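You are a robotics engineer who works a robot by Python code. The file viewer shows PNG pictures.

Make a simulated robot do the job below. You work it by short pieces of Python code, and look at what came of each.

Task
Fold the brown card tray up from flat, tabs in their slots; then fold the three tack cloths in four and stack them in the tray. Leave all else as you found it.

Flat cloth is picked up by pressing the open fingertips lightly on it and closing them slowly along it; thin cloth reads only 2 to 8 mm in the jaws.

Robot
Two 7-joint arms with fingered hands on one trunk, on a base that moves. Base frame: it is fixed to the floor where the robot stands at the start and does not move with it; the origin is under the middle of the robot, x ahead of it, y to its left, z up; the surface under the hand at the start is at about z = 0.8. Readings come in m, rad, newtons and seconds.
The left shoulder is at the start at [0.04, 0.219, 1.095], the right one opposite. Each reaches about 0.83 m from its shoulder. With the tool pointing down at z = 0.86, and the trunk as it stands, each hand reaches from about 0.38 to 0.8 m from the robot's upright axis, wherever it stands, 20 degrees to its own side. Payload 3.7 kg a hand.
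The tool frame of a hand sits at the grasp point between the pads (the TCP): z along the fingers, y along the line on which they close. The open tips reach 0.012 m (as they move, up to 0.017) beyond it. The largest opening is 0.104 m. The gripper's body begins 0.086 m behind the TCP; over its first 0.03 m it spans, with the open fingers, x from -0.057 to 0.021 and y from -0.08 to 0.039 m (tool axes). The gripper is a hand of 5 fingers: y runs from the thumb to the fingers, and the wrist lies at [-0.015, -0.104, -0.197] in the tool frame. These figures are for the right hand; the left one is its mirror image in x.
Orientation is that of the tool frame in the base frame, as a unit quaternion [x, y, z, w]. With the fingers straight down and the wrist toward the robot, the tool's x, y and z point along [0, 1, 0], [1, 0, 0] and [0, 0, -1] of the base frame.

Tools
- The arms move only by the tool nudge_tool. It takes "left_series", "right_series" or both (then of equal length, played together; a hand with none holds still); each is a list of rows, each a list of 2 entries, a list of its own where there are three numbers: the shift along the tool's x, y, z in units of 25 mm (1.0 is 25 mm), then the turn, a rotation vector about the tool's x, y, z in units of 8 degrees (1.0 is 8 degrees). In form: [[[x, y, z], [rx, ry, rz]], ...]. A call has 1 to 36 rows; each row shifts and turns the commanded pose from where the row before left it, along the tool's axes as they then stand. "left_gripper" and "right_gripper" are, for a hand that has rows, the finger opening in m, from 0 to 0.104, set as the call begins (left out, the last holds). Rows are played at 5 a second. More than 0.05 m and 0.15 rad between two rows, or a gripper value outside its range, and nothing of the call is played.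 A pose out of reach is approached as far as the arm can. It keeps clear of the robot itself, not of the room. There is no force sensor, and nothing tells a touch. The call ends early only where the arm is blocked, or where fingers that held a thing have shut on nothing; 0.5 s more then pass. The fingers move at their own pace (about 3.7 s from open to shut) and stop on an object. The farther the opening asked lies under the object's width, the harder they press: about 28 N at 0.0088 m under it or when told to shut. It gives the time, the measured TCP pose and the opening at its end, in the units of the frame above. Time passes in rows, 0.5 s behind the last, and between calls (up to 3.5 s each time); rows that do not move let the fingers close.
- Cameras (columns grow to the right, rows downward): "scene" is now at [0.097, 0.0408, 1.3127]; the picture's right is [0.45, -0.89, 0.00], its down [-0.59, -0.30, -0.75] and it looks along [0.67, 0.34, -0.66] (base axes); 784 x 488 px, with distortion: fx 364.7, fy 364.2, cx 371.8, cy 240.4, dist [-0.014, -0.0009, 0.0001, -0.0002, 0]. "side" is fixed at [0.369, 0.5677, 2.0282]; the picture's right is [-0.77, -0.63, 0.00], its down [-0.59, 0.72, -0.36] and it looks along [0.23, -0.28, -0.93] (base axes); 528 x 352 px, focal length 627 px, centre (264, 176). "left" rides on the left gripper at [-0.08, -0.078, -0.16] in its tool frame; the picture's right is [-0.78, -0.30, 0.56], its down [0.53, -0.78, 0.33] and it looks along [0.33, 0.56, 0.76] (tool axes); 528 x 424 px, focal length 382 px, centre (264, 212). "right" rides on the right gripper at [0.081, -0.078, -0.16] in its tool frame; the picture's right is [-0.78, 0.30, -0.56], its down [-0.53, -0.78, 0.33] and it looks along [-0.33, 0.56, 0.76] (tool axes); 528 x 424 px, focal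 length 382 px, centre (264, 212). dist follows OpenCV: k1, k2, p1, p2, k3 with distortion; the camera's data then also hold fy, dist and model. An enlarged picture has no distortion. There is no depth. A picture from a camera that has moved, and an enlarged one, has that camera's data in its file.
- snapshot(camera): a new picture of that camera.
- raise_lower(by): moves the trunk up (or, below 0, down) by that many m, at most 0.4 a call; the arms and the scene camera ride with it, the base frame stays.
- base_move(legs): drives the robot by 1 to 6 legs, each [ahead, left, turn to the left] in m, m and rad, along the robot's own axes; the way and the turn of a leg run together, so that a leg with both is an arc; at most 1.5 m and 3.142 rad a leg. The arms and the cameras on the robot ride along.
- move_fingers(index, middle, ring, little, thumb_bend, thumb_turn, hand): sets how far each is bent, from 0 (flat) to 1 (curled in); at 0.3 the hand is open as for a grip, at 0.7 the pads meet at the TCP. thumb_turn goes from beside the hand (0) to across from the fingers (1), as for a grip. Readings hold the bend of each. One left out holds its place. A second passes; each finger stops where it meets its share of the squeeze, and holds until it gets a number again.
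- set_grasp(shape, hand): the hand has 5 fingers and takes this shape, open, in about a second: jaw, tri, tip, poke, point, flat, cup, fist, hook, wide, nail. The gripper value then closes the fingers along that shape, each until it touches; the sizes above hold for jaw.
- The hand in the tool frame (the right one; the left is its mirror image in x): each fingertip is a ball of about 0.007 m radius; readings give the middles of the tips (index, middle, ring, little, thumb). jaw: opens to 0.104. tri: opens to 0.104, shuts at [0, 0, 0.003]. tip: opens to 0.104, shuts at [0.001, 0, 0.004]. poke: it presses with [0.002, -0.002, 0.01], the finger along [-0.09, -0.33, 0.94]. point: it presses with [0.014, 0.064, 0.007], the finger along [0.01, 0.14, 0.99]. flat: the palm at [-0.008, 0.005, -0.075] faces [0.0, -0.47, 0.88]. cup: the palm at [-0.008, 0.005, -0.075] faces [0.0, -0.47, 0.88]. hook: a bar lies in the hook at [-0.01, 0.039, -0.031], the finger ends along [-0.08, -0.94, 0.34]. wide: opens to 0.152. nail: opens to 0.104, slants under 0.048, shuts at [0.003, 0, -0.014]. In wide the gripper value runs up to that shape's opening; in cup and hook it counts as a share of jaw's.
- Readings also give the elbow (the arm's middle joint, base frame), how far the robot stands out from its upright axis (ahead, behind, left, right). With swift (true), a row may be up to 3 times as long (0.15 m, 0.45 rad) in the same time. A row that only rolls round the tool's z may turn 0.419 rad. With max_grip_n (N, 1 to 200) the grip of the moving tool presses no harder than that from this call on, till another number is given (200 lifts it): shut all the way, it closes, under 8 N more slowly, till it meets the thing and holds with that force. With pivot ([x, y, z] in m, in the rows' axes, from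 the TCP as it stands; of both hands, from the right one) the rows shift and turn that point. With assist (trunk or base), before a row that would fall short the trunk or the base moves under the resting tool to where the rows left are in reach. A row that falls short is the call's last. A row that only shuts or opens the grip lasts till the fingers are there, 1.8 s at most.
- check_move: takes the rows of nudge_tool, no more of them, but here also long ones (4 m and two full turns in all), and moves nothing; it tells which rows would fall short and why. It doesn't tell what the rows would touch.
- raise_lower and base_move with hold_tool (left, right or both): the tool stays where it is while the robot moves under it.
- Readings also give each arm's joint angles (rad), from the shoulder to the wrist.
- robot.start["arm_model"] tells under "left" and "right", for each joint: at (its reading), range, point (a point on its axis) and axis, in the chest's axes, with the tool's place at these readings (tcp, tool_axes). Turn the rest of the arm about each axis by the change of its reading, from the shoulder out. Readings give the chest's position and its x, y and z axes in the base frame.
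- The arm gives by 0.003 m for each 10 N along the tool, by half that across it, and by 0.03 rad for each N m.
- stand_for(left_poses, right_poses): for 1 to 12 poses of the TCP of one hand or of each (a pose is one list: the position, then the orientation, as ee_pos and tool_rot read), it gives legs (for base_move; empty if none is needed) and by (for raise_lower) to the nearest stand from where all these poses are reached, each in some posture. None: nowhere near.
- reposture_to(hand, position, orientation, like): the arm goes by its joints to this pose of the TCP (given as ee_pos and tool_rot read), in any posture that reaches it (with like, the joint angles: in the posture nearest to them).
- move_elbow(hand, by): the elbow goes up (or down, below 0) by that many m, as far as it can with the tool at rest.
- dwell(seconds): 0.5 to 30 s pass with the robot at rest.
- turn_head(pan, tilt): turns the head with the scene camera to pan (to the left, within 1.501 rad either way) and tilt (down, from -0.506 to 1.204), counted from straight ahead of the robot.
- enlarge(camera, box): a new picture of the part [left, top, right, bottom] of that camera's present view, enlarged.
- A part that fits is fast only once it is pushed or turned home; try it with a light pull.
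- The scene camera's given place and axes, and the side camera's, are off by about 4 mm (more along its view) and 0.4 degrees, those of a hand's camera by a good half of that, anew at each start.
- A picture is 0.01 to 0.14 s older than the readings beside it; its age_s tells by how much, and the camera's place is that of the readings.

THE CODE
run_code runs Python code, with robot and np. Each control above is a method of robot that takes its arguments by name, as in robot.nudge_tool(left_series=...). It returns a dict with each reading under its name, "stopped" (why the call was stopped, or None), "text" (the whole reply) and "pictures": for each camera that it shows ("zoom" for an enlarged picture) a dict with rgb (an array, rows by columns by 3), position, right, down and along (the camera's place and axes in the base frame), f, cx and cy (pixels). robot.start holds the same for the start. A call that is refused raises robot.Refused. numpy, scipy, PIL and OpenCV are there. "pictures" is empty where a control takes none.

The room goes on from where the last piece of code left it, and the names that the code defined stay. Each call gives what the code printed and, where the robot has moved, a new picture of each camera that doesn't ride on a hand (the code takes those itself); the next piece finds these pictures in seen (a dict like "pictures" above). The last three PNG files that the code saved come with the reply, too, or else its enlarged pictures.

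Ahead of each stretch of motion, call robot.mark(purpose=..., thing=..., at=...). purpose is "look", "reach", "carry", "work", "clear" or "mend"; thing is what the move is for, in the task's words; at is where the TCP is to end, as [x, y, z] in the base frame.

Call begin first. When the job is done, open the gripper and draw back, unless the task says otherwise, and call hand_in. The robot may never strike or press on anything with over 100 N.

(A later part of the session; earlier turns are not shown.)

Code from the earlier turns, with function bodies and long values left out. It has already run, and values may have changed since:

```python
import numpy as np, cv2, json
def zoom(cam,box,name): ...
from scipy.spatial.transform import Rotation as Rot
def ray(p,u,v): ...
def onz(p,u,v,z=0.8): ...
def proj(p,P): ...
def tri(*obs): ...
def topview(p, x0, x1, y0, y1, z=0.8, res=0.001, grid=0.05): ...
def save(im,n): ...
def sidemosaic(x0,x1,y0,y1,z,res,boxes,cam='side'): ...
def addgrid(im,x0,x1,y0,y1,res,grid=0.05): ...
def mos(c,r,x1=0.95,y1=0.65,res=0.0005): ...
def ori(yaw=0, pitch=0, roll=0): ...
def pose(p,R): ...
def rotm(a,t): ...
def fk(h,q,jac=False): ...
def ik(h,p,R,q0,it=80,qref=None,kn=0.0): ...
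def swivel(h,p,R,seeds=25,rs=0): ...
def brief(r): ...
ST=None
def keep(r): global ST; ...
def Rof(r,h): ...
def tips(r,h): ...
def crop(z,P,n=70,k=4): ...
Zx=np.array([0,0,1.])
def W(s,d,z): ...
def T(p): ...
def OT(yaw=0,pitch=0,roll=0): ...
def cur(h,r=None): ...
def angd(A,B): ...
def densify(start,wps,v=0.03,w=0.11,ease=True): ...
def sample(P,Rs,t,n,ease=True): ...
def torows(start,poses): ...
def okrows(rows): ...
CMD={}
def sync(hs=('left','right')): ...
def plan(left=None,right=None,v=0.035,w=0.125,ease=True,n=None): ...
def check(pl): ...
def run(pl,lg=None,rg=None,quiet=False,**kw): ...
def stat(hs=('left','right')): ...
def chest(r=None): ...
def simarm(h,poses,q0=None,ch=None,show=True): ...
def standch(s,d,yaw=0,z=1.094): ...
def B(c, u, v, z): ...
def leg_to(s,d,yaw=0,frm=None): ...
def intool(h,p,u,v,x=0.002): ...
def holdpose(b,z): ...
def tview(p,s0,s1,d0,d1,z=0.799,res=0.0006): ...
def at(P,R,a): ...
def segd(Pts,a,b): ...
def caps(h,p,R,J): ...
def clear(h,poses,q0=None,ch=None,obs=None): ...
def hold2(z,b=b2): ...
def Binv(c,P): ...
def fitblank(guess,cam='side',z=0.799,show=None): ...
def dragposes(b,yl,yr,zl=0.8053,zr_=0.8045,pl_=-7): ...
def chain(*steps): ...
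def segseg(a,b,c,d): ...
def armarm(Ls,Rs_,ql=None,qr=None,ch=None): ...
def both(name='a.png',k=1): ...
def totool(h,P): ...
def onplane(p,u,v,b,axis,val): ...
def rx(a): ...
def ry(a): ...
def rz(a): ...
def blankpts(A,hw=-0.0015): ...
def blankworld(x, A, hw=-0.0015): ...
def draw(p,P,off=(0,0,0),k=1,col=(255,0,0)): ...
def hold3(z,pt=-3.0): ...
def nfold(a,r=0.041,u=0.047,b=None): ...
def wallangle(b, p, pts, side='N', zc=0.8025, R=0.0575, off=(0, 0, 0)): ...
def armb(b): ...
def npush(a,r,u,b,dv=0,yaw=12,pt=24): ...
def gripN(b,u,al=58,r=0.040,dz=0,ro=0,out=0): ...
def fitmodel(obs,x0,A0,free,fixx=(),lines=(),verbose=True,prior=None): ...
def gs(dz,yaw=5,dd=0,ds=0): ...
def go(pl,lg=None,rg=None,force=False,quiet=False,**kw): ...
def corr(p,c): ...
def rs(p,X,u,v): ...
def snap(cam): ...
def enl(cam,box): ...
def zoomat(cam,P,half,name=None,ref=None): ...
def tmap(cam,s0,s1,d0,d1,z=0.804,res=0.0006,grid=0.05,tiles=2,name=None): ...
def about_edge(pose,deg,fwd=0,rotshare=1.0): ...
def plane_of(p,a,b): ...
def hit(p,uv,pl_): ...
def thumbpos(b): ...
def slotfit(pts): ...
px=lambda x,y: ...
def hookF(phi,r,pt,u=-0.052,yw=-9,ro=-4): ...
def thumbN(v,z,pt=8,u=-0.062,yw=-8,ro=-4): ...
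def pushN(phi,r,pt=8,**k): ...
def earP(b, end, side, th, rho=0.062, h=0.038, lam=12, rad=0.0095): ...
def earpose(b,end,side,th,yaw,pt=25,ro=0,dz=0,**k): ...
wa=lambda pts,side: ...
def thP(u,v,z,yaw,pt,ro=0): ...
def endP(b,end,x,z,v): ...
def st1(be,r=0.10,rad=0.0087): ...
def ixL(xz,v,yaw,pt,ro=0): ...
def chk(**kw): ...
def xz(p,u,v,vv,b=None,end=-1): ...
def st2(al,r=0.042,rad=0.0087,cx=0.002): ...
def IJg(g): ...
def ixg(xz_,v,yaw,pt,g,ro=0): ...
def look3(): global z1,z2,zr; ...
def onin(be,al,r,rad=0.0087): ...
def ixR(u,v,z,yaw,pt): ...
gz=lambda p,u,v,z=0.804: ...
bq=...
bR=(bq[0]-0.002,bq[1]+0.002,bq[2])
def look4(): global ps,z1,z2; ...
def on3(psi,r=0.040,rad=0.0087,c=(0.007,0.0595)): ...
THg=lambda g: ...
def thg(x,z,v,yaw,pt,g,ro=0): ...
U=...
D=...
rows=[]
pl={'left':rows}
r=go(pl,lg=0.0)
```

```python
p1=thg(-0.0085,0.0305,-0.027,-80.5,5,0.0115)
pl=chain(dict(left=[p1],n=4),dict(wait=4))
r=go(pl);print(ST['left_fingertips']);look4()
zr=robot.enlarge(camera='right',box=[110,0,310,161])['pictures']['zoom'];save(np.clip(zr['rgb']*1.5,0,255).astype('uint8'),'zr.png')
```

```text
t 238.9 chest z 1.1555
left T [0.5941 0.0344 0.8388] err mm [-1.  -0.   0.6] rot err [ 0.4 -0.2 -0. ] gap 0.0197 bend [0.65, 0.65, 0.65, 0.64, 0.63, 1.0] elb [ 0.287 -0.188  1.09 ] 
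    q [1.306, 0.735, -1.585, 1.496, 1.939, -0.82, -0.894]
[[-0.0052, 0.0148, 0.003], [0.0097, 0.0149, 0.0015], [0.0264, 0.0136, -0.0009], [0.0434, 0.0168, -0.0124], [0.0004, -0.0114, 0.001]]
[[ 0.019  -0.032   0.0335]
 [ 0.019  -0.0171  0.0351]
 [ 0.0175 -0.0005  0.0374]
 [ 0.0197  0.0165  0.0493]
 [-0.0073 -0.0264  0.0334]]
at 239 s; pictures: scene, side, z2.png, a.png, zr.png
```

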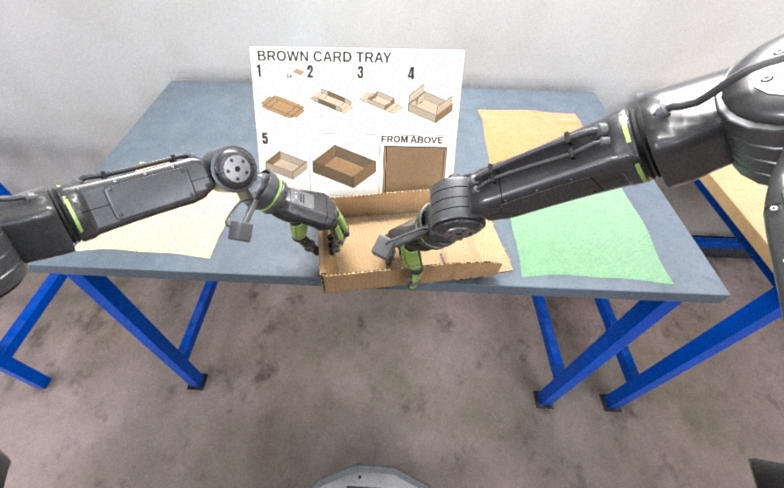

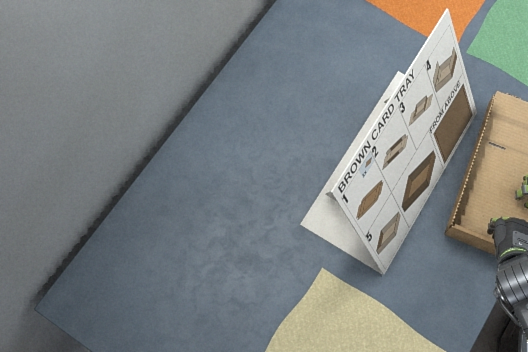

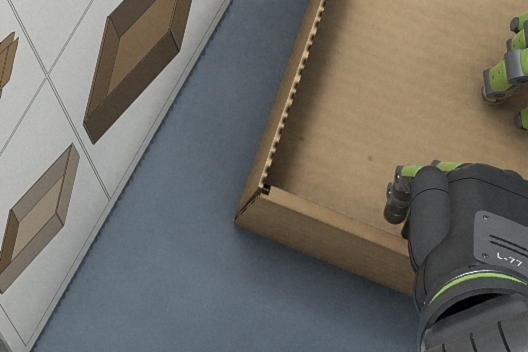

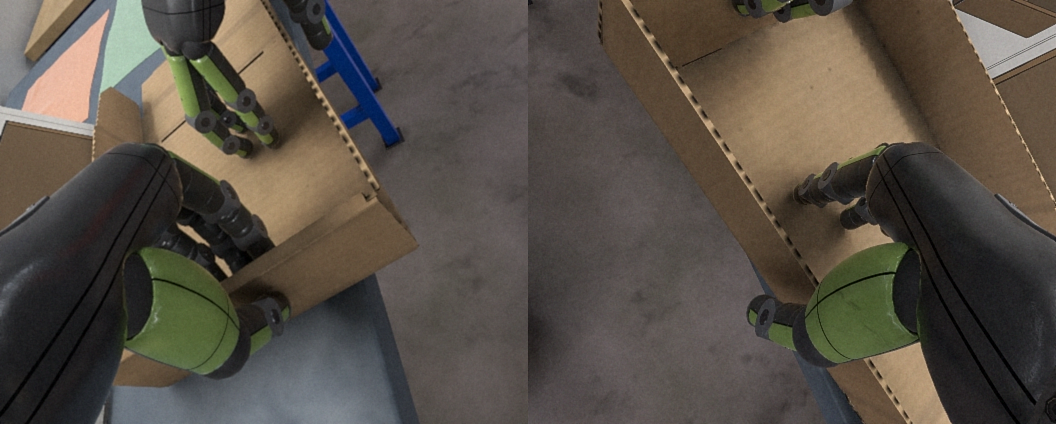

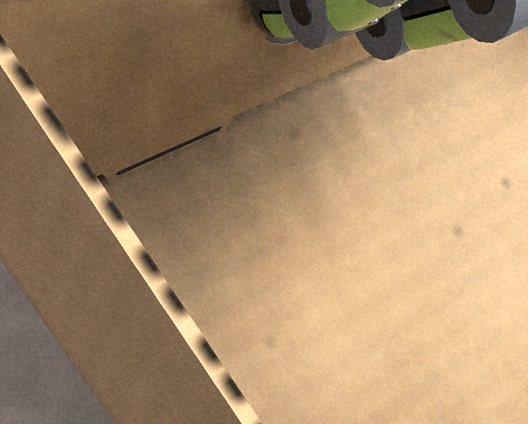

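```python
zr_=zr
for uv in ((118,173),(220,128),(300,91),(370,58)):
    for zz in (0.8035,0.8055): print(uv,zz,np.round(Binv(bR,onz(zr_,*uv,zz))+[0.1183,0,0],4))
z1=zoomat('scene',B(bq,-0.10,0,0.83),36,'z1.png')
stat();print(r['text'][:1200])
```

```text
(118, 173) 0.8035 [ 0.0268 -0.06    0.8035]
(118, 173) 0.8055 [ 0.0274 -0.0611  0.8055]
(220, 128) 0.8035 [ 0.0268 -0.0325  0.8035]
(220, 128) 0.8055 [ 0.0275 -0.0338  0.8055]
(300, 91) 0.8035 [ 0.0266 -0.0082  0.8035]
(300, 91) 0.8055 [ 0.0272 -0.0097  0.8055]
(370, 58) 0.8035 [0.0262 0.0154 0.8035]
(370, 58) 0.8055 [0.0268 0.0136 0.8055]
t 238.9 chest z 1.1555
left T [0.5941 0.0344 0.8388] err mm [-1.  -0.   0.6] rot err [ 0.4 -0.2 -0. ] gap 0.0197 bend [0.65, 0.65, 0.65, 0.64, 0.63, 1.0] elb [ 0.287 -0.188  1.09 ] 
    q [1.306, 0.735, -1.585, 1.496, 1.939, -0.82, -0.894]
right T [ 0.7469 -0.0047  0.8285] err mm [-4.7  3.2 10.1] rot err [ 2.1 -2.2 -0.1] gap 0.0595 bend [0.31, 0.21, 0.3, 0.3, 0.64, 0.98] elb [ 0.995 -0.131  1.238] 
    q [1.885, 0.274, -2.379, 1.754, 1.312, -0.553, 1.073]
t: 238.9
left_ee_pos: [0.191, 0.0252, 0.8388]
left_tool_rot: [0.99, 0.132, 0.008, 0.04]
left_finger_gap: 0.0197
left_shape: jaw
left_bend: [0.65, 0.65, 0.65, 0.64, 0.63, 1.0]
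left_fingertips: [[-0.0052, 0.0148, 0.003], [0.0097, 0.0149, 0.0015], [0.0264, 0.0136, -0.0009], [0.0434, 0.0168, -0.0124], [0.0004, -0.0114, 0.001]]
left_joint angles: [1.306, 0.735, -1.585, 1.496, 1.939, -0.82, -0.894]
left_elbow: [-0.0609, 0.3089, 1.0899]
right_ee_pos: [0.1674, -0.1307, 0.8285]
right_tool_rot: [0.43, 0.896, -0.101, -0.051]
right_finger_gap: 0.0595
right_shape: fingers
right_bend: [0.31, 0.21, 0.3, 0.3, 0.64, 0.98]
right_fingertips: [[0.0055, 0.0568, 0.0026], [-0.0113, 0.0735, 0.0002], [-0.0275, 0.0594, 0.0], [-0.0433, 0.0569, -0.0183], [0.0059, -0.0164, 0.0037]]
right_joint angles: [1.885, 0.274, -2.379, 1.754, 1.312, -0.553, 1.073]
right_elbow: [0.067, -0.3901, 1.238]
left joints allow a turn about the tool's z of: [2.269, -0.349]
trunk travel left (down, up): [-0.392, 0.079]
robot x, y, heading: [-0.2996, -0.1318, 0.095]
stands out: [0.57, 0.35, 0.49, 0.36]
chest position: [-0.2988, -0.1322, 1.1555]
chest axes: [[0.9952, 0.0981, 0.0005], [-0.0981, 0.9952, -0.0006], [-0.0006, 0.0006, 1.0]]
at 239 s; pictures: z1.png
```

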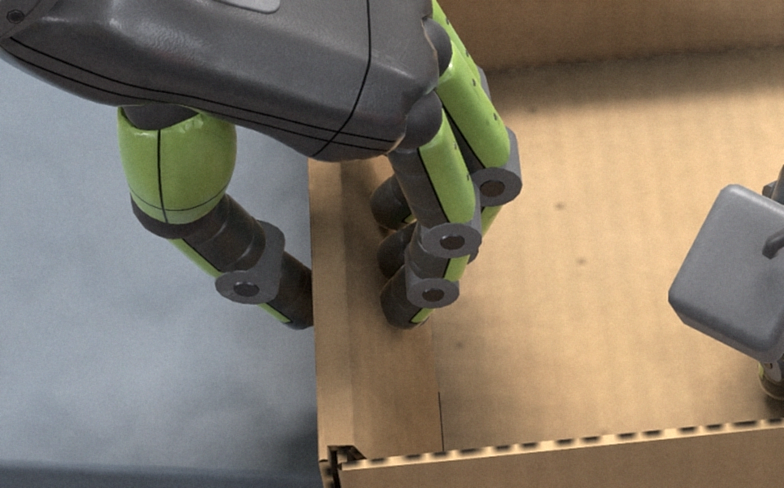

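```python
a1=thg(-0.0098,0.033,-0.027,-80.5,0,0.024);a2=thg(-0.0098,0.0275,-0.027,-80.5,-21,0.028)
pl=chain(dict(left=[a1],n=2),dict(left=[a2],n=6))
print(np.round(Binv(bq,a2[0]+a2[1]@IJg(0.028))+[0.1183,0,-0.8035],4))
rows=[thg(-0.0085,z,-0.027,-80.5,-21,g) for g,z in ((0.0235,0.0265),(0.019,0.026),(0.015,0.0255),(0.0135,0.025),(0.0135,0.025),(0.0135,0.025),(0.0135,0.025),(0.0135,0.025))]
print(np.round(Binv(bq,rows[-1][0]+rows[-1][1]@IJg(0.0135))+[0.1183,0,-0.8035],4))
armarm(pl['left']+rows,[CMD['right']]);simarm('left',pl['left']+rows);print(chk(left=pl['left']+rows))
```

```text
[ 0.03   -0.033   0.0112]
[ 0.0178 -0.033   0.0139]
arm-arm [(('fing', 'fing'), (0.014, 7)), (('fing', 'palm'), (0.026, 7)), (('palm', 'fing'), (0.029, 7)), (('palm', 'palm'), (0.035, 7))]
left 0 err 0.0000 q [ 1.33  0.71 -1.61  1.48  1.91 -0.84 -0.85] elb [ 0.29 -0.18  1.1 ] wr [0.48 0.03 1.03] reach 0.477
left 3 err 0.0000 q [ 1.41  0.63 -1.69  1.47  1.81 -0.9  -0.71] elb [ 0.31 -0.17  1.11] wr [0.52 0.04 1.04] reach 0.480
left 7 err 0.0000 q [ 1.49  0.47 -1.81  1.38  1.7  -1.04 -0.53] elb [ 0.36 -0.14  1.13] wr [0.57 0.05 1.05] reach 0.495
left 11 err 0.0000 q [ 1.49  0.48 -1.81  1.4   1.7  -1.04 -0.54] elb [ 0.36 -0.14  1.13] wr [0.57 0.05 1.05] reach 0.494
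left 15 err 0.0000 q [ 1.49  0.48 -1.81  1.4   1.7  -1.04 -0.54] elb [ 0.36 -0.14  1.13] wr [0.57 0.05 1.05] reach 0.494
every row is in reach
at 239 s; pictures: scene, side
```

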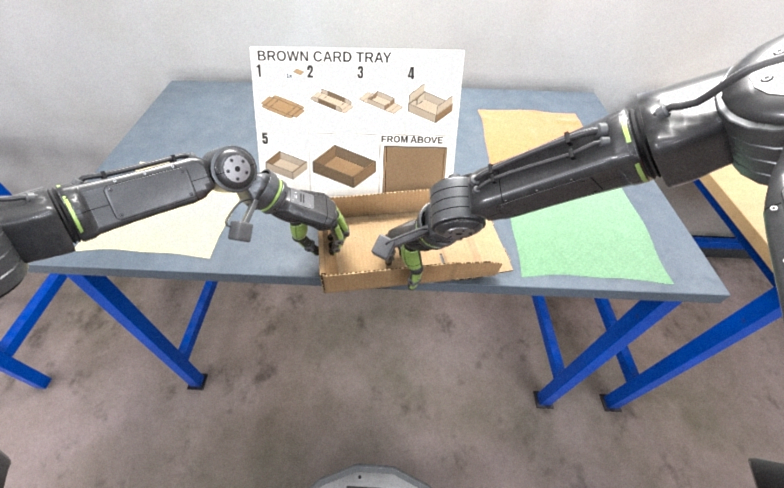

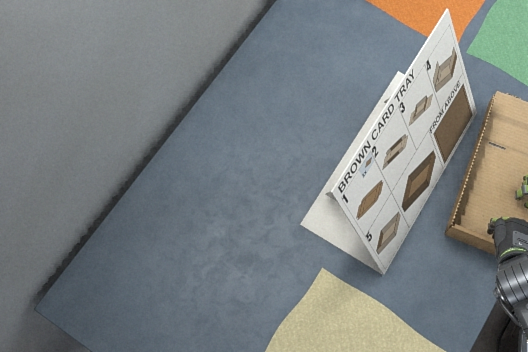

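```python
robot.mark(purpose='work',thing='left inner wall, tabs into their slots',at=list(rows[-1][0]))
r=go(pl,lg=0.028);print(np.array([Binv(bq,x) for x in tips(ST,'left')])+[0.1183,0,-0.8035])
r=go({'left':rows},lg=0.0);print(ST['left_fingertips']);print(np.array([Binv(bq,x) for x in tips(ST,'left')])+[0.1183,0,-0.8035])
zr=robot.enlarge(camera='right',box=[90,0,290,161])['pictures']['zoom'];save(np.clip(zr['rgb']*1.5,0,255).astype('uint8'),'zr.png')
z1=zoomat('scene',B(bq,-0.10,0,0.84),55,'z1.png');z2=zoomat('side',B(bq,-0.09,0.05,0.84),50,'z2.png')
```

```text
t 241.0 chest z 1.1546
left T [0.6012 0.036  0.8294] err mm [-0.7  0.4  3.5] rot err [-0.1 -0.2  0. ] gap 0.0283 bend [0.61, 0.6, 0.63, 0.63, 0.58, 1.0] elb [ 0.358 -0.137  1.132] 
    q [1.506, 0.471, -1.813, 1.396, 1.703, -1.045, -0.524]
[[ 0.0282 -0.0322  0.0153]
 [ 0.029  -0.0154  0.0161]
 [ 0.0273  0.0004  0.0193]
 [ 0.0322  0.0166  0.0314]
 [-0.0107 -0.0267  0.0309]]
t 243.3 chest z 1.1547
left T [0.5921 0.0348 0.8291] err mm [-4.4  0.1  3.1] rot err [ 0.2 -0.4  0.1] gap 0.0137 bend [0.7, 0.69, 0.69, 0.67, 0.64, 1.0] elb [ 0.351 -0.14   1.132] 
    q [1.508, 0.492, -1.815, 1.41, 1.696, -1.045, -0.529]
[[-0.0057, 0.0098, 0.0024], [0.0099, 0.0101, 0.0023], [0.0272, 0.0103, -0.0018], [0.0421, 0.0137, -0.0119], [-0.0001, -0.011, 0.0009]]
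[[ 0.0103 -0.0318  0.0198]
 [ 0.0105 -0.0162  0.0199]
 [ 0.0122  0.001   0.0238]
 [ 0.0189  0.0159  0.0321]
 [-0.0086 -0.0264  0.0287]]
at 243 s; pictures: scene, side, zr.png, z1.png, z2.png
```

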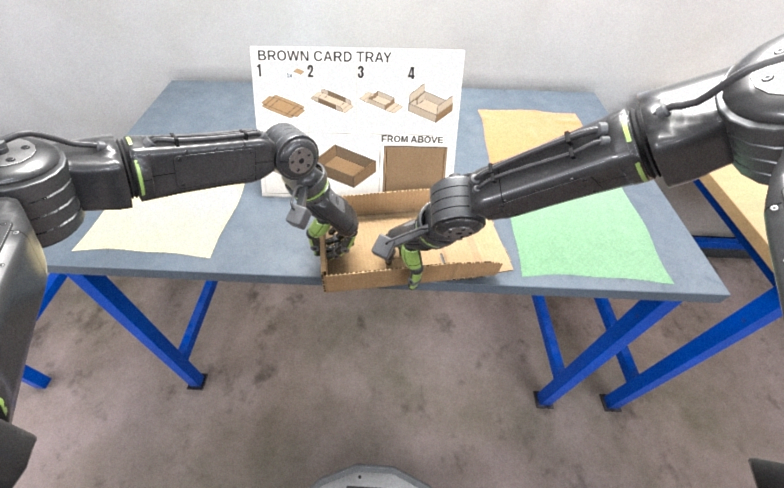

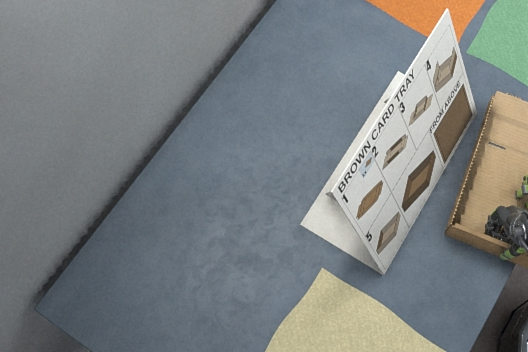

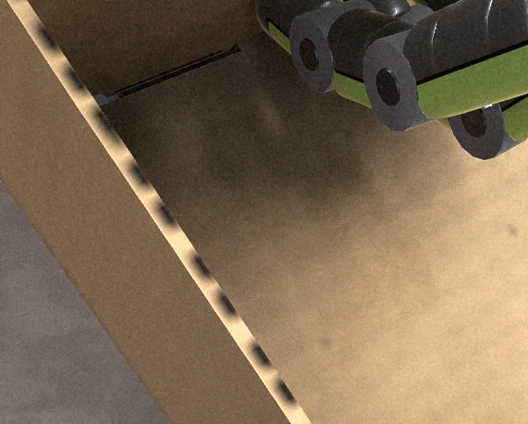

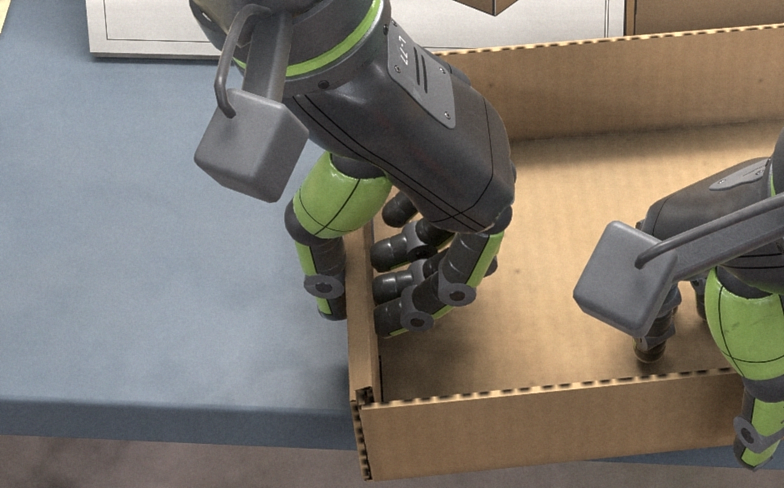

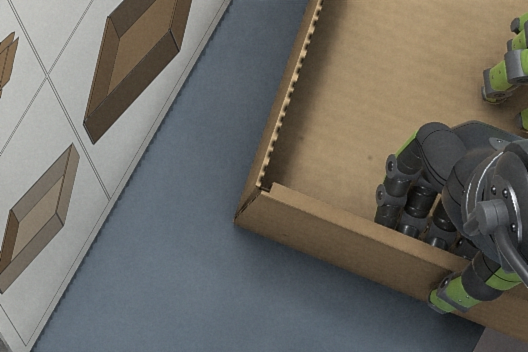

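```python
zr=robot.enlarge(camera='right',box=[110,0,200,72])['pictures']['zoom'];save(np.clip(zr['rgb']*2.4,0,255).astype('uint8'),'zr.png')
z1=zoomat('scene',B(bq,-0.113,-0.08,0.86),14,'z1.png')
pl_=robot.snapshot(camera='left')['pictures']['left'];u,v=proj(pl_,B(bq,-0.114,-0.088,0.862))[0];print(u,v)
zl=robot.enlarge(camera='left',box=[u-55,v-44,u+55,v+44])['pictures']['zoom'];save(np.clip(zl['rgb']*1.5,0,255).astype('uint8'),'zl.png')
```

```text
360.39875389335356 211.86914708448128
at 243 s; pictures: zr.png, z1.png, zl.png
```

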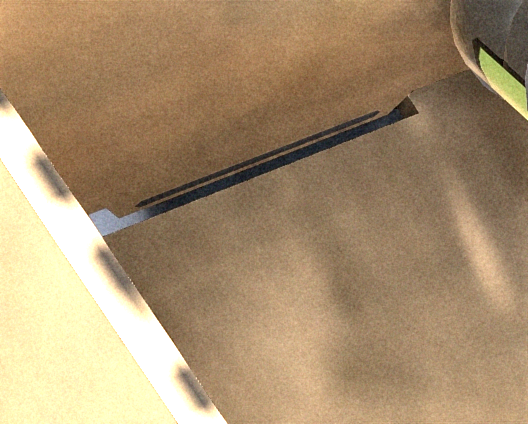

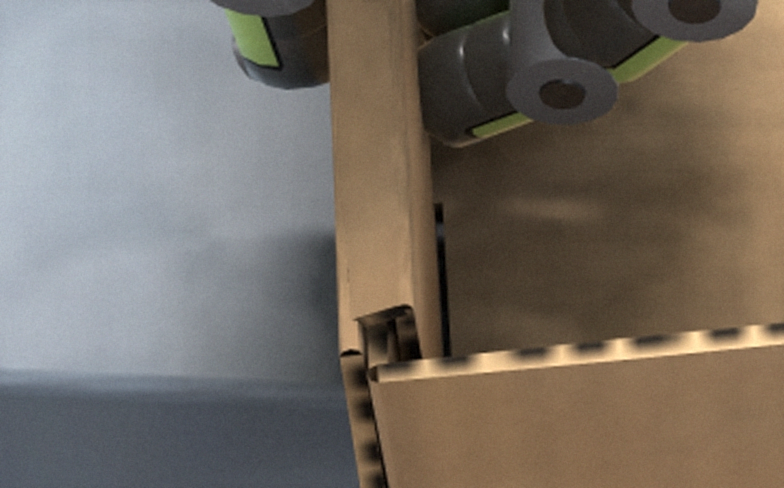

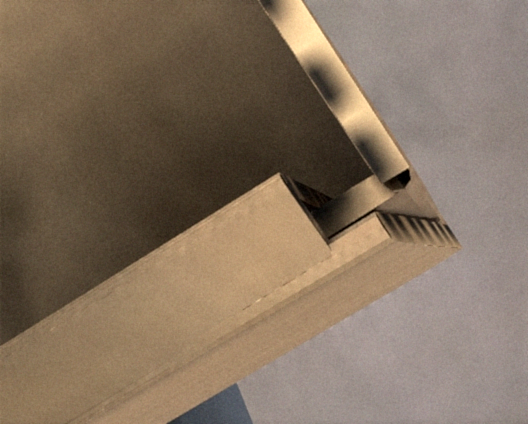

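```python
p1=thg(-0.0105,0.019,-0.027,-80.5,-25,0.0135)
pl=chain(dict(left=[p1],n=4),dict(wait=1))
robot.mark(purpose='work',thing='left inner wall, tabs into their slots',at=list(p1[0]))
r=go(pl);print(np.array([Binv(bq,x) for x in tips(ST,'left')])+[0.1183,0,-0.8035]);print([l for l in r['text'].split('\n') if ':' not in l[:32]])
zr=robot.enlarge(camera='right',box=[110,0,200,72])['pictures']['zoom'];save(np.clip(zr['rgb']*2.4,0,255).astype('uint8'),'zr.png')
z1=zoomat('scene',B(bq,-0.113,-0.08,0.86),14,'z1.png')
pl_=robot.snapshot(camera='left')['pictures']['left'];u,v=proj(pl_,B(bq,-0.114,-0.088,0.862))[0];print(u,v)
zl=robot.enlarge(camera='left',box=[u-55,v-44,u+55,v+44])['pictures']['zoom'];save(np.clip(zl['rgb']*1.5,0,255).astype('uint8'),'zl.png')
```

```text
t 244.4 chest z 1.1547
left T [0.5926 0.0347 0.8276] err mm [-1.8  0.4  8.6] rot err [-0.5 -0.8 -0.1] gap 0.0155 bend [0.7, 0.7, 0.7, 0.67, 0.63, 1.0] elb [ 0.362 -0.134  1.134] 
    q [1.515, 0.452, -1.833, 1.386, 1.674, -1.08, -0.504]
[[ 0.01   -0.0312  0.0184]
 [ 0.0116 -0.015   0.019 ]
 [ 0.0117  0.0007  0.0224]
 [ 0.0199  0.0157  0.0298]
 [-0.0079 -0.0265  0.0278]]
["left joints allow a turn about the tool's z of: [1.047, -1.745]"]
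362.33014586124585 216.9865309507343
at 244 s; pictures: scene, side, zr.png, z1.png, zl.png
```

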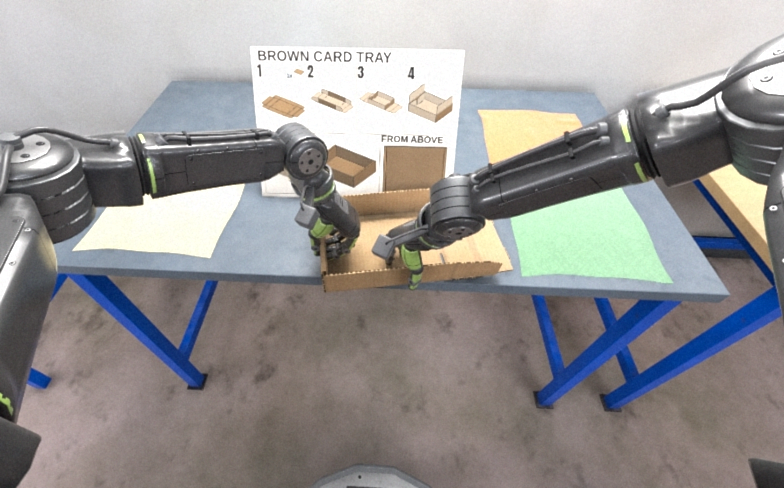

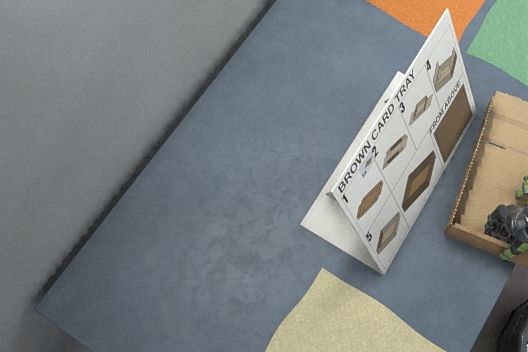

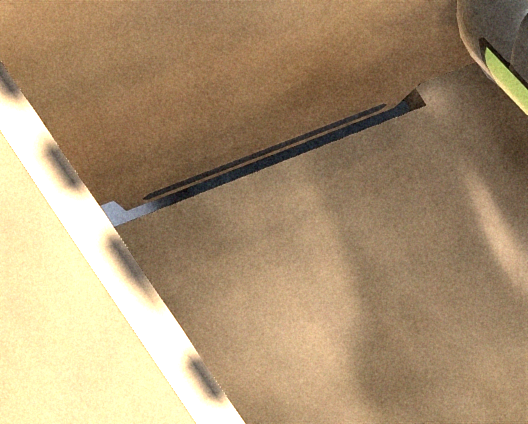

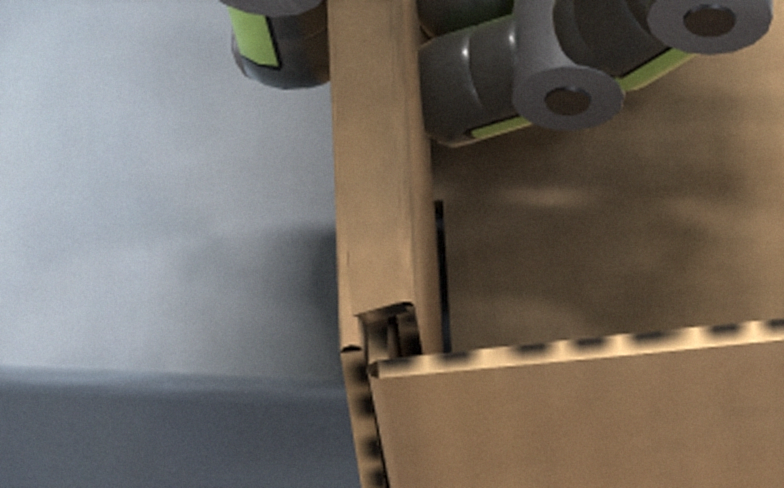

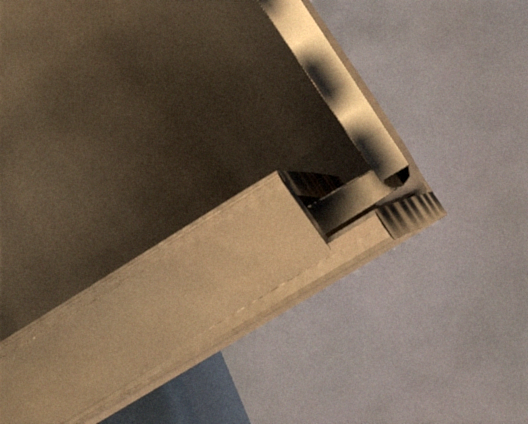

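```python
def t3(a,b,pa=None,pb=None):
    X=tri((pa or zl,*a),(pb or z1,*b));X=X[0] if isinstance(X,tuple) else X;w=Binv(bq,X);return np.round([0.1183+w[0],w[1],w[2]-0.8025],4)
print('strip inner',t3((279,171),(411,302)));print('strip outer',t3((327,243),(356,315)));print('outer top',t3((378,208),(352,345)));print('N top end',t3((408,168),(373,372)))
print(zl['position'],z1['position'])
```

```text
strip inner [ 0.0066 -0.0909  0.0621]
strip outer [ 0.0002 -0.0907  0.0605]
outer top [ 0.     -0.0954  0.0612]
N top end [ 0.0018 -0.0986  0.0599]
[0.1091 0.0103 1.0042] [-0.2161 -0.1189  1.3682]
at 244 s; pictures: none, as the robot has not moved
```

```python
g=0.04
c1=thg(-0.012,0.030,-0.027,-80.5,-20,0.018)
w1=[thg(-0.016,0.050,-0.026,-80.5,-8,0.03),ixg((0.024,0.076),-0.022,-80.5,6,g),(*ixg((0.0045,0.078),-0.020,-80.5,12,g),0.012)]
pl=chain(dict(left=[c1],n=3),dict(left=w1,v=0.014,w=0.1))
for i,(p_,R_) in enumerate(pl['left']):
    gg=min(g,0.012+0.0056*(i+1));print(i,np.round(Binv(bq,p_+R_@IJg(gg))+[0.1183,0,-0.8035],3),np.round(Binv(bq,p_+R_@THg(gg))+[0.1183,0,-0.8035],3))
robot.mark(purpose='work',thing='top of the left end wall',at=list(w1[-1][0]))
r=go(pl,lg=g);print(np.array([Binv(bq,x) for x in tips(ST,'left')])+[0.1183,0,-0.8035])
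zr=robot.enlarge(camera='right',box=[110,0,200,72])['pictures']['zoom'];save(np.clip(zr['rgb']*2.0,0,255).astype('uint8'),'zr.png')
z1=zoomat('scene',B(bq,-0.10,0,0.84),50,'z1.png')
```

```text
0 [ 0.017 -0.033  0.009] [-0.012 -0.027  0.023]
1 [ 0.021 -0.033  0.013] [-0.015 -0.027  0.028]
2 [ 0.024 -0.033  0.016] [-0.017 -0.027  0.032]
3 [ 0.027 -0.033  0.019] [-0.019 -0.027  0.035]
4 [ 0.032 -0.033  0.03 ] [-0.021 -0.027  0.043]
5 [ 0.033 -0.032  0.043] [-0.021 -0.026  0.051]
6 [ 0.032 -0.028  0.058] [-0.023 -0.022  0.062]
7 [ 0.027 -0.024  0.073] [-0.028 -0.018  0.071]
8 [ 0.02  -0.021  0.077] [-0.035 -0.015  0.07 ]
9 [ 0.009 -0.02   0.078] [-0.045 -0.014  0.068]
10 [ 0.005 -0.02   0.078] [-0.05  -0.014  0.068]
t 247.0 chest z 1.1543
left T [0.5652 0.0426 0.881 ] err mm [-0.5 -0.1  1.2] rot err [ 0.2 -0.3  0.2] gap 0.0403 bend [0.56, 0.55, 0.55, 0.54, 0.54, 1.0] elb [ 0.261 -0.209  1.093] 
    q [1.285, 0.838, -1.468, 1.491, 2.107, -0.885, -1.054]
[[ 0.003  -0.0195  0.0801]
 [ 0.0036 -0.002   0.0793]
 [ 0.0036  0.0144  0.0837]
 [ 0.0032  0.0289  0.0957]
 [-0.0501 -0.0139  0.0687]]
at 247 s; pictures: scene, side, zr.png, z1.png
```

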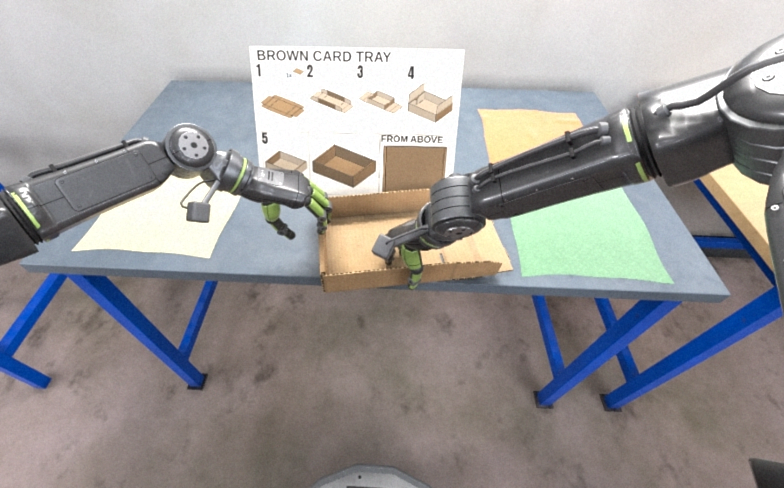

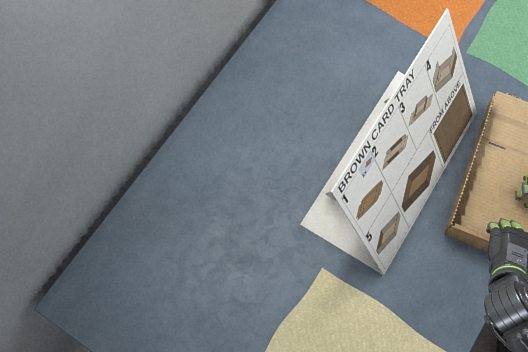

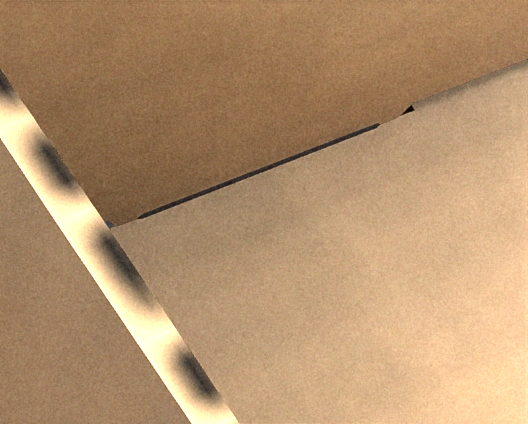

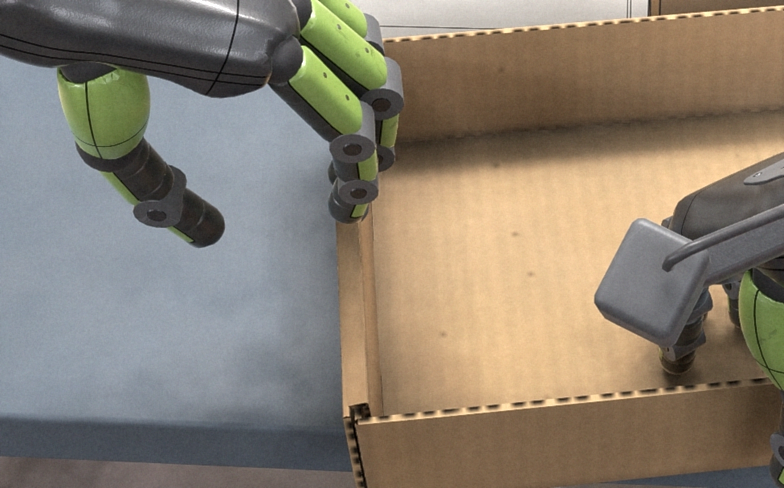

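```python
for uv in ((339,300),(366,300),(337,240),(361,240)): print(np.round(Binv(bq,onz(z1,*uv,0.8645))+[0.1183,0,0],4))
pl_=robot.snapshot(camera='left')['pictures']['left'];zl=robot.enlarge(camera='left',box=[200,150,420,327])['pictures']['zoom'];save(zl['rgb'],'zl.png')
for xx in (-0.0015,0.0095):
    print(proj(zl,[endP(bq,-1,xx,0.061,-0.088),endP(bq,-1,xx,0.061,-0.03)]).round())
```

```text
[-0.0021 -0.0441  0.8645]
[ 0.0076 -0.0453  0.8645]
[-0.002  -0.0152  0.8645]
[ 0.0069 -0.0163  0.8645]
[[469.  97.]
 [247. 235.]]
[[449.  64.]
 [236. 201.]]
at 247 s; pictures: zl.png
```

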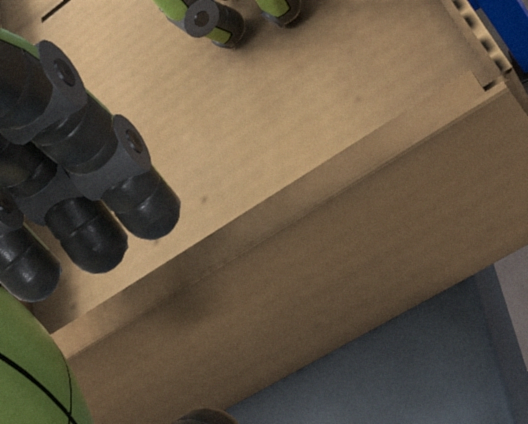

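```python
pl=chain(dict(left=[(*ixg((0.0055,0.070),-0.018,-80.5,12,g),0.008),(*ixg((0.0055,0.0575),-0.018,-80.5,12,g),0.005)]),dict(wait=1))
r=go(pl);print(np.array([Binv(bq,x) for x in tips(ST,'left')])+[0.1183,0,-0.8035]);print([l for l in r['text'].split('\n') if ':' not in l[:32]])
zr=robot.enlarge(camera='right',box=[110,0,200,72])['pictures']['zoom'];save(np.clip(zr['rgb']*2.0,0,255).astype('uint8'),'zr.png')
z1=zoomat('scene',B(bq,-0.113,-0.06,0.85),22,'z1.png')
```

```text
t 248.3 chest z 1.1543
left T [0.5675 0.0454 0.8661] err mm [1.2 0.5 6.8] rot err [-0.2 -0.7  0.2] gap 0.04 bend [0.55, 0.55, 0.55, 0.54, 0.54, 1.0] elb [ 0.266 -0.207  1.087] 
    q [1.267, 0.822, -1.489, 1.457, 2.133, -0.857, -1.105]
[[ 0.0065 -0.0176  0.0637]
 [ 0.0063  0.0001  0.0655]
 [ 0.0062  0.0167  0.0692]
 [ 0.0057  0.0312  0.0813]
 [-0.0473 -0.0115  0.0536]]
["left joints allow a turn about the tool's z of: [2.269, -0.524]"]
at 248 s; pictures: scene, side, zr.png, z1.png
```

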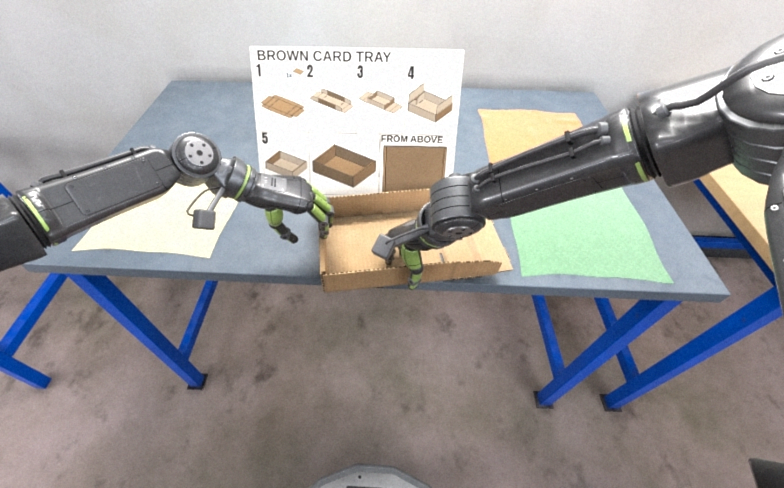

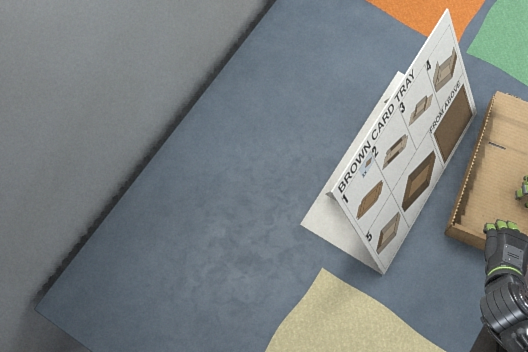

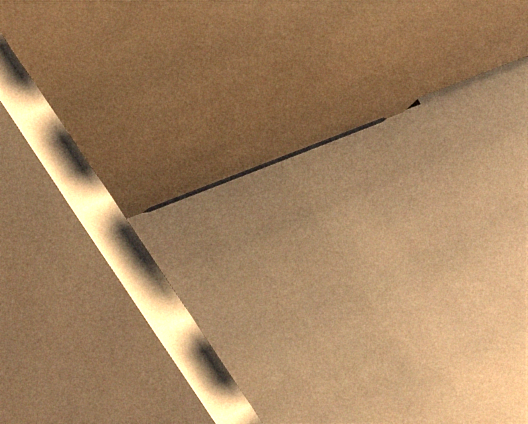

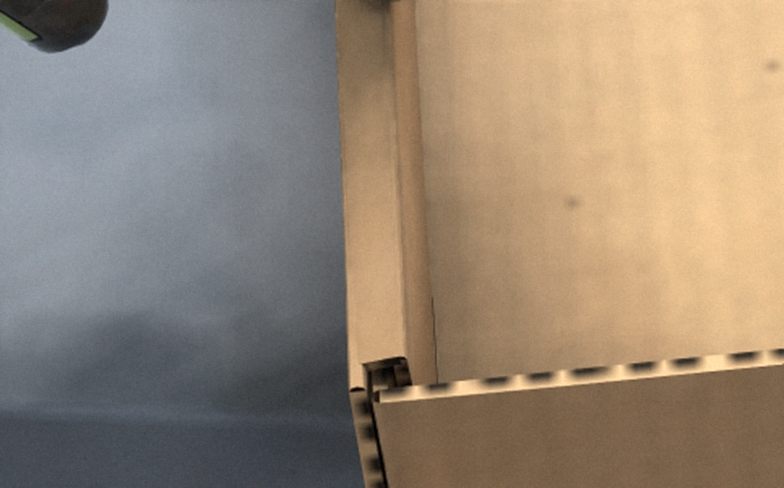

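```python
pl=chain(dict(left=[ixg((0.0042,0.0520),-0.018,-80.5,12,g)],n=2),dict(wait=1))
r=go(pl);print(np.array([Binv(bq,x) for x in tips(ST,'left')])+[0.1183,0,-0.8035])
zr=robot.enlarge(camera='right',box=[110,0,200,72])['pictures']['zoom'];save(np.clip(zr['rgb']*2.0,0,255).astype('uint8'),'zr.png')
z1=zoomat('scene',B(bq,-0.113,-0.06,0.85),22,'z1.png')
```

```text
t 249.0 chest z 1.1541
left T [0.567  0.0451 0.8646] err mm [ 1.9  0.5 10.8] rot err [-0.6 -1.   0.1] gap 0.0413 bend [0.54, 0.55, 0.55, 0.54, 0.54, 1.0] elb [ 0.265 -0.208  1.085] 
    q [1.255, 0.824, -1.48, 1.456, 2.138, -0.853, -1.121]
[[ 0.0068 -0.0175  0.0629]
 [ 0.0067 -0.0013  0.0648]
 [ 0.0057  0.0165  0.068 ]
 [ 0.0051  0.0309  0.0801]
 [-0.0478 -0.0116  0.0518]]
at 249 s; pictures: scene, side, zr.png, z1.png
```

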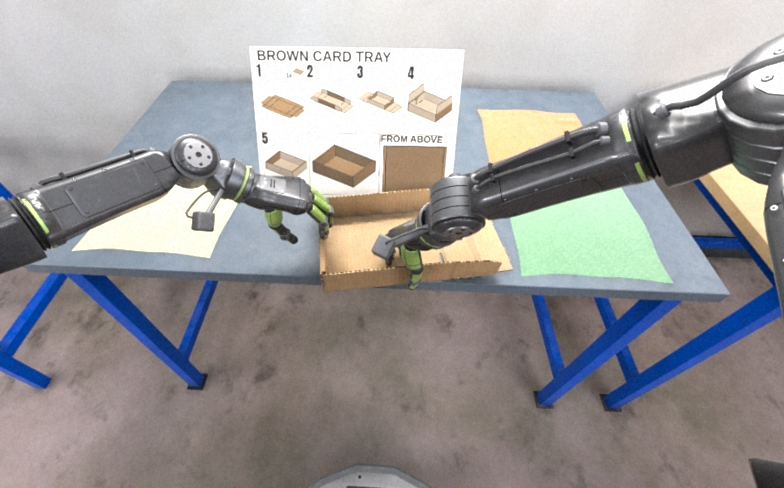

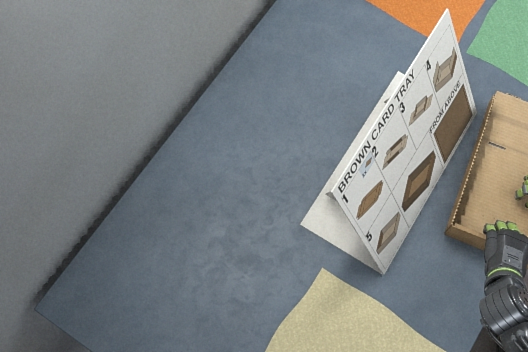

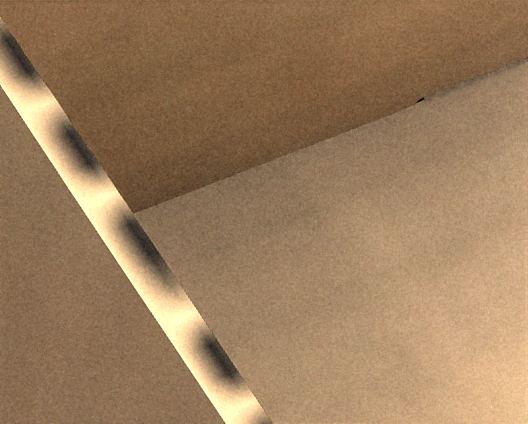

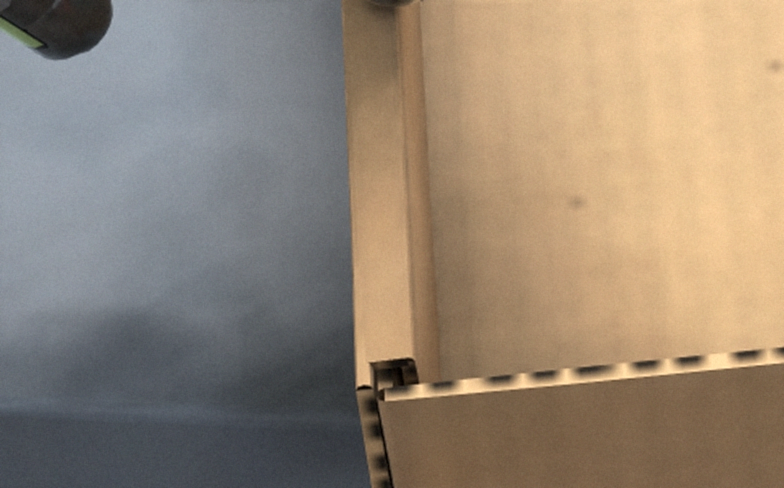

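```python
def carry_pose(pose,b0,b1,dz=0):
    p,R=pose;q=Binv(b0,p);return (B(b1,q[0],q[1],q[2]+dz),Rot.from_euler('z',b1[2]-b0[2],degrees=True).as_matrix()@R)
b1=(0.699,0.054,-7.0)
La=(CMD['left'][0]+Zx*0.0065,CMD['left'][1]);Ra=(CMD['right'][0]+Zx*0.004,CMD['right'][1])
bm=tuple((np.array(bq)+np.array(b1))/2)
pl=chain(dict(left=[La],right=[Ra],n=2),dict(left=[carry_pose(La,bq,bm),carry_pose(La,bq,b1)],right=[carry_pose(Ra,bq,bm),carry_pose(Ra,bq,b1)],v=0.007,w=0.05))
print(len(pl['left']));simarm('left',pl['left']);simarm('right',pl['right'])
robot.mark(purpose='carry',thing='card tray, right end over the table edge',at=list(pl['right'][-1][0]))
r=go(pl)
tmap('scene',0.45,1.0,-0.14,0.24,z=0.804,res=0.0006,name='m.png');ps=both('a.png')
```

```text
10
left 0 err 0.0000 q [ 1.25  0.81 -1.49  1.43  2.14 -0.87 -1.13] elb [ 0.27 -0.21  1.08] wr [0.42 0.04 1.03] reach 0.488
left 2 err 0.0001 q [ 1.25  0.81 -1.48  1.41  2.15 -0.89 -1.15] elb [ 0.27 -0.21  1.08] wr [0.42 0.04 1.03] reach 0.490
left 4 err 0.0000 q [ 1.25  0.77 -1.46  1.32  2.19 -1.   -1.26] elb [ 0.28 -0.2   1.08] wr [0.42 0.06 1.03] reach 0.506
left 6 err 0.0000 q [ 1.26  0.72 -1.44  1.22  2.22 -1.1  -1.36] elb [ 0.29 -0.19  1.08] wr [0.42 0.07 1.03] reach 0.523
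left 9 err 0.0001 q [ 1.27  0.65 -1.43  1.1   2.24 -1.23 -1.47] elb [ 0.31 -0.18  1.08] wr [0.42 0.09 1.03] reach 0.541
right 0 err 0.0000 q [ 1.87  0.25 -2.39  1.71  1.43 -0.57  0.97] elb [ 0.99 -0.13  1.23] wr [ 0.79 -0.04  1.04] reach 0.432
right 2 err 0.0001 q [ 1.88  0.24 -2.39  1.72  1.42 -0.58  1.  ] elb [ 0.99 -0.13  1.24] wr [ 0.79 -0.04  1.04] reach 0.430
right 4 err 0.0000 q [ 1.89  0.22 -2.38  1.76  1.35 -0.61  1.19] elb [ 0.98 -0.13  1.24] wr [ 0.78 -0.05  1.04] reach 0.421
right 6 err 0.0000 q [ 1.89  0.19 -2.37  1.79  1.29 -0.67  1.36] elb [ 0.97 -0.13  1.24] wr [ 0.76 -0.07  1.04] reach 0.413
right 9 err 0.0000 q [ 1.88  0.16 -2.35  1.82  1.25 -0.73  1.54] elb [ 0.96 -0.13  1.24] wr [ 0.75 -0.08  1.04] reach 0.406
t 251.8 chest z 1.1548
left T [0.56   0.0596 0.8655] err mm [2.7 0.3 5.2] rot err [-0.7 -0.4 -0.3] gap 0.0412 bend [0.54, 0.54, 0.55, 0.54, 0.54, 1.0] elb [ 0.304 -0.176  1.08 ] 
    q [1.267, 0.665, -1.422, 1.136, 2.239, -1.215, -1.456]
right T [ 0.7191 -0.0403  0.8271] err mm [-2.2  3.5  4.7] rot err [ 0.7 -1.7 -0.3] gap 0.062 bend [0.3, 0.15, 0.3, 0.3, 0.65, 0.98] elb [ 0.994 -0.123  1.201] 
    q [1.754, 0.281, -2.161, 1.855, 1.127, -0.925, 1.499]
at 252 s; pictures: scene, side, m.png, a.png
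```

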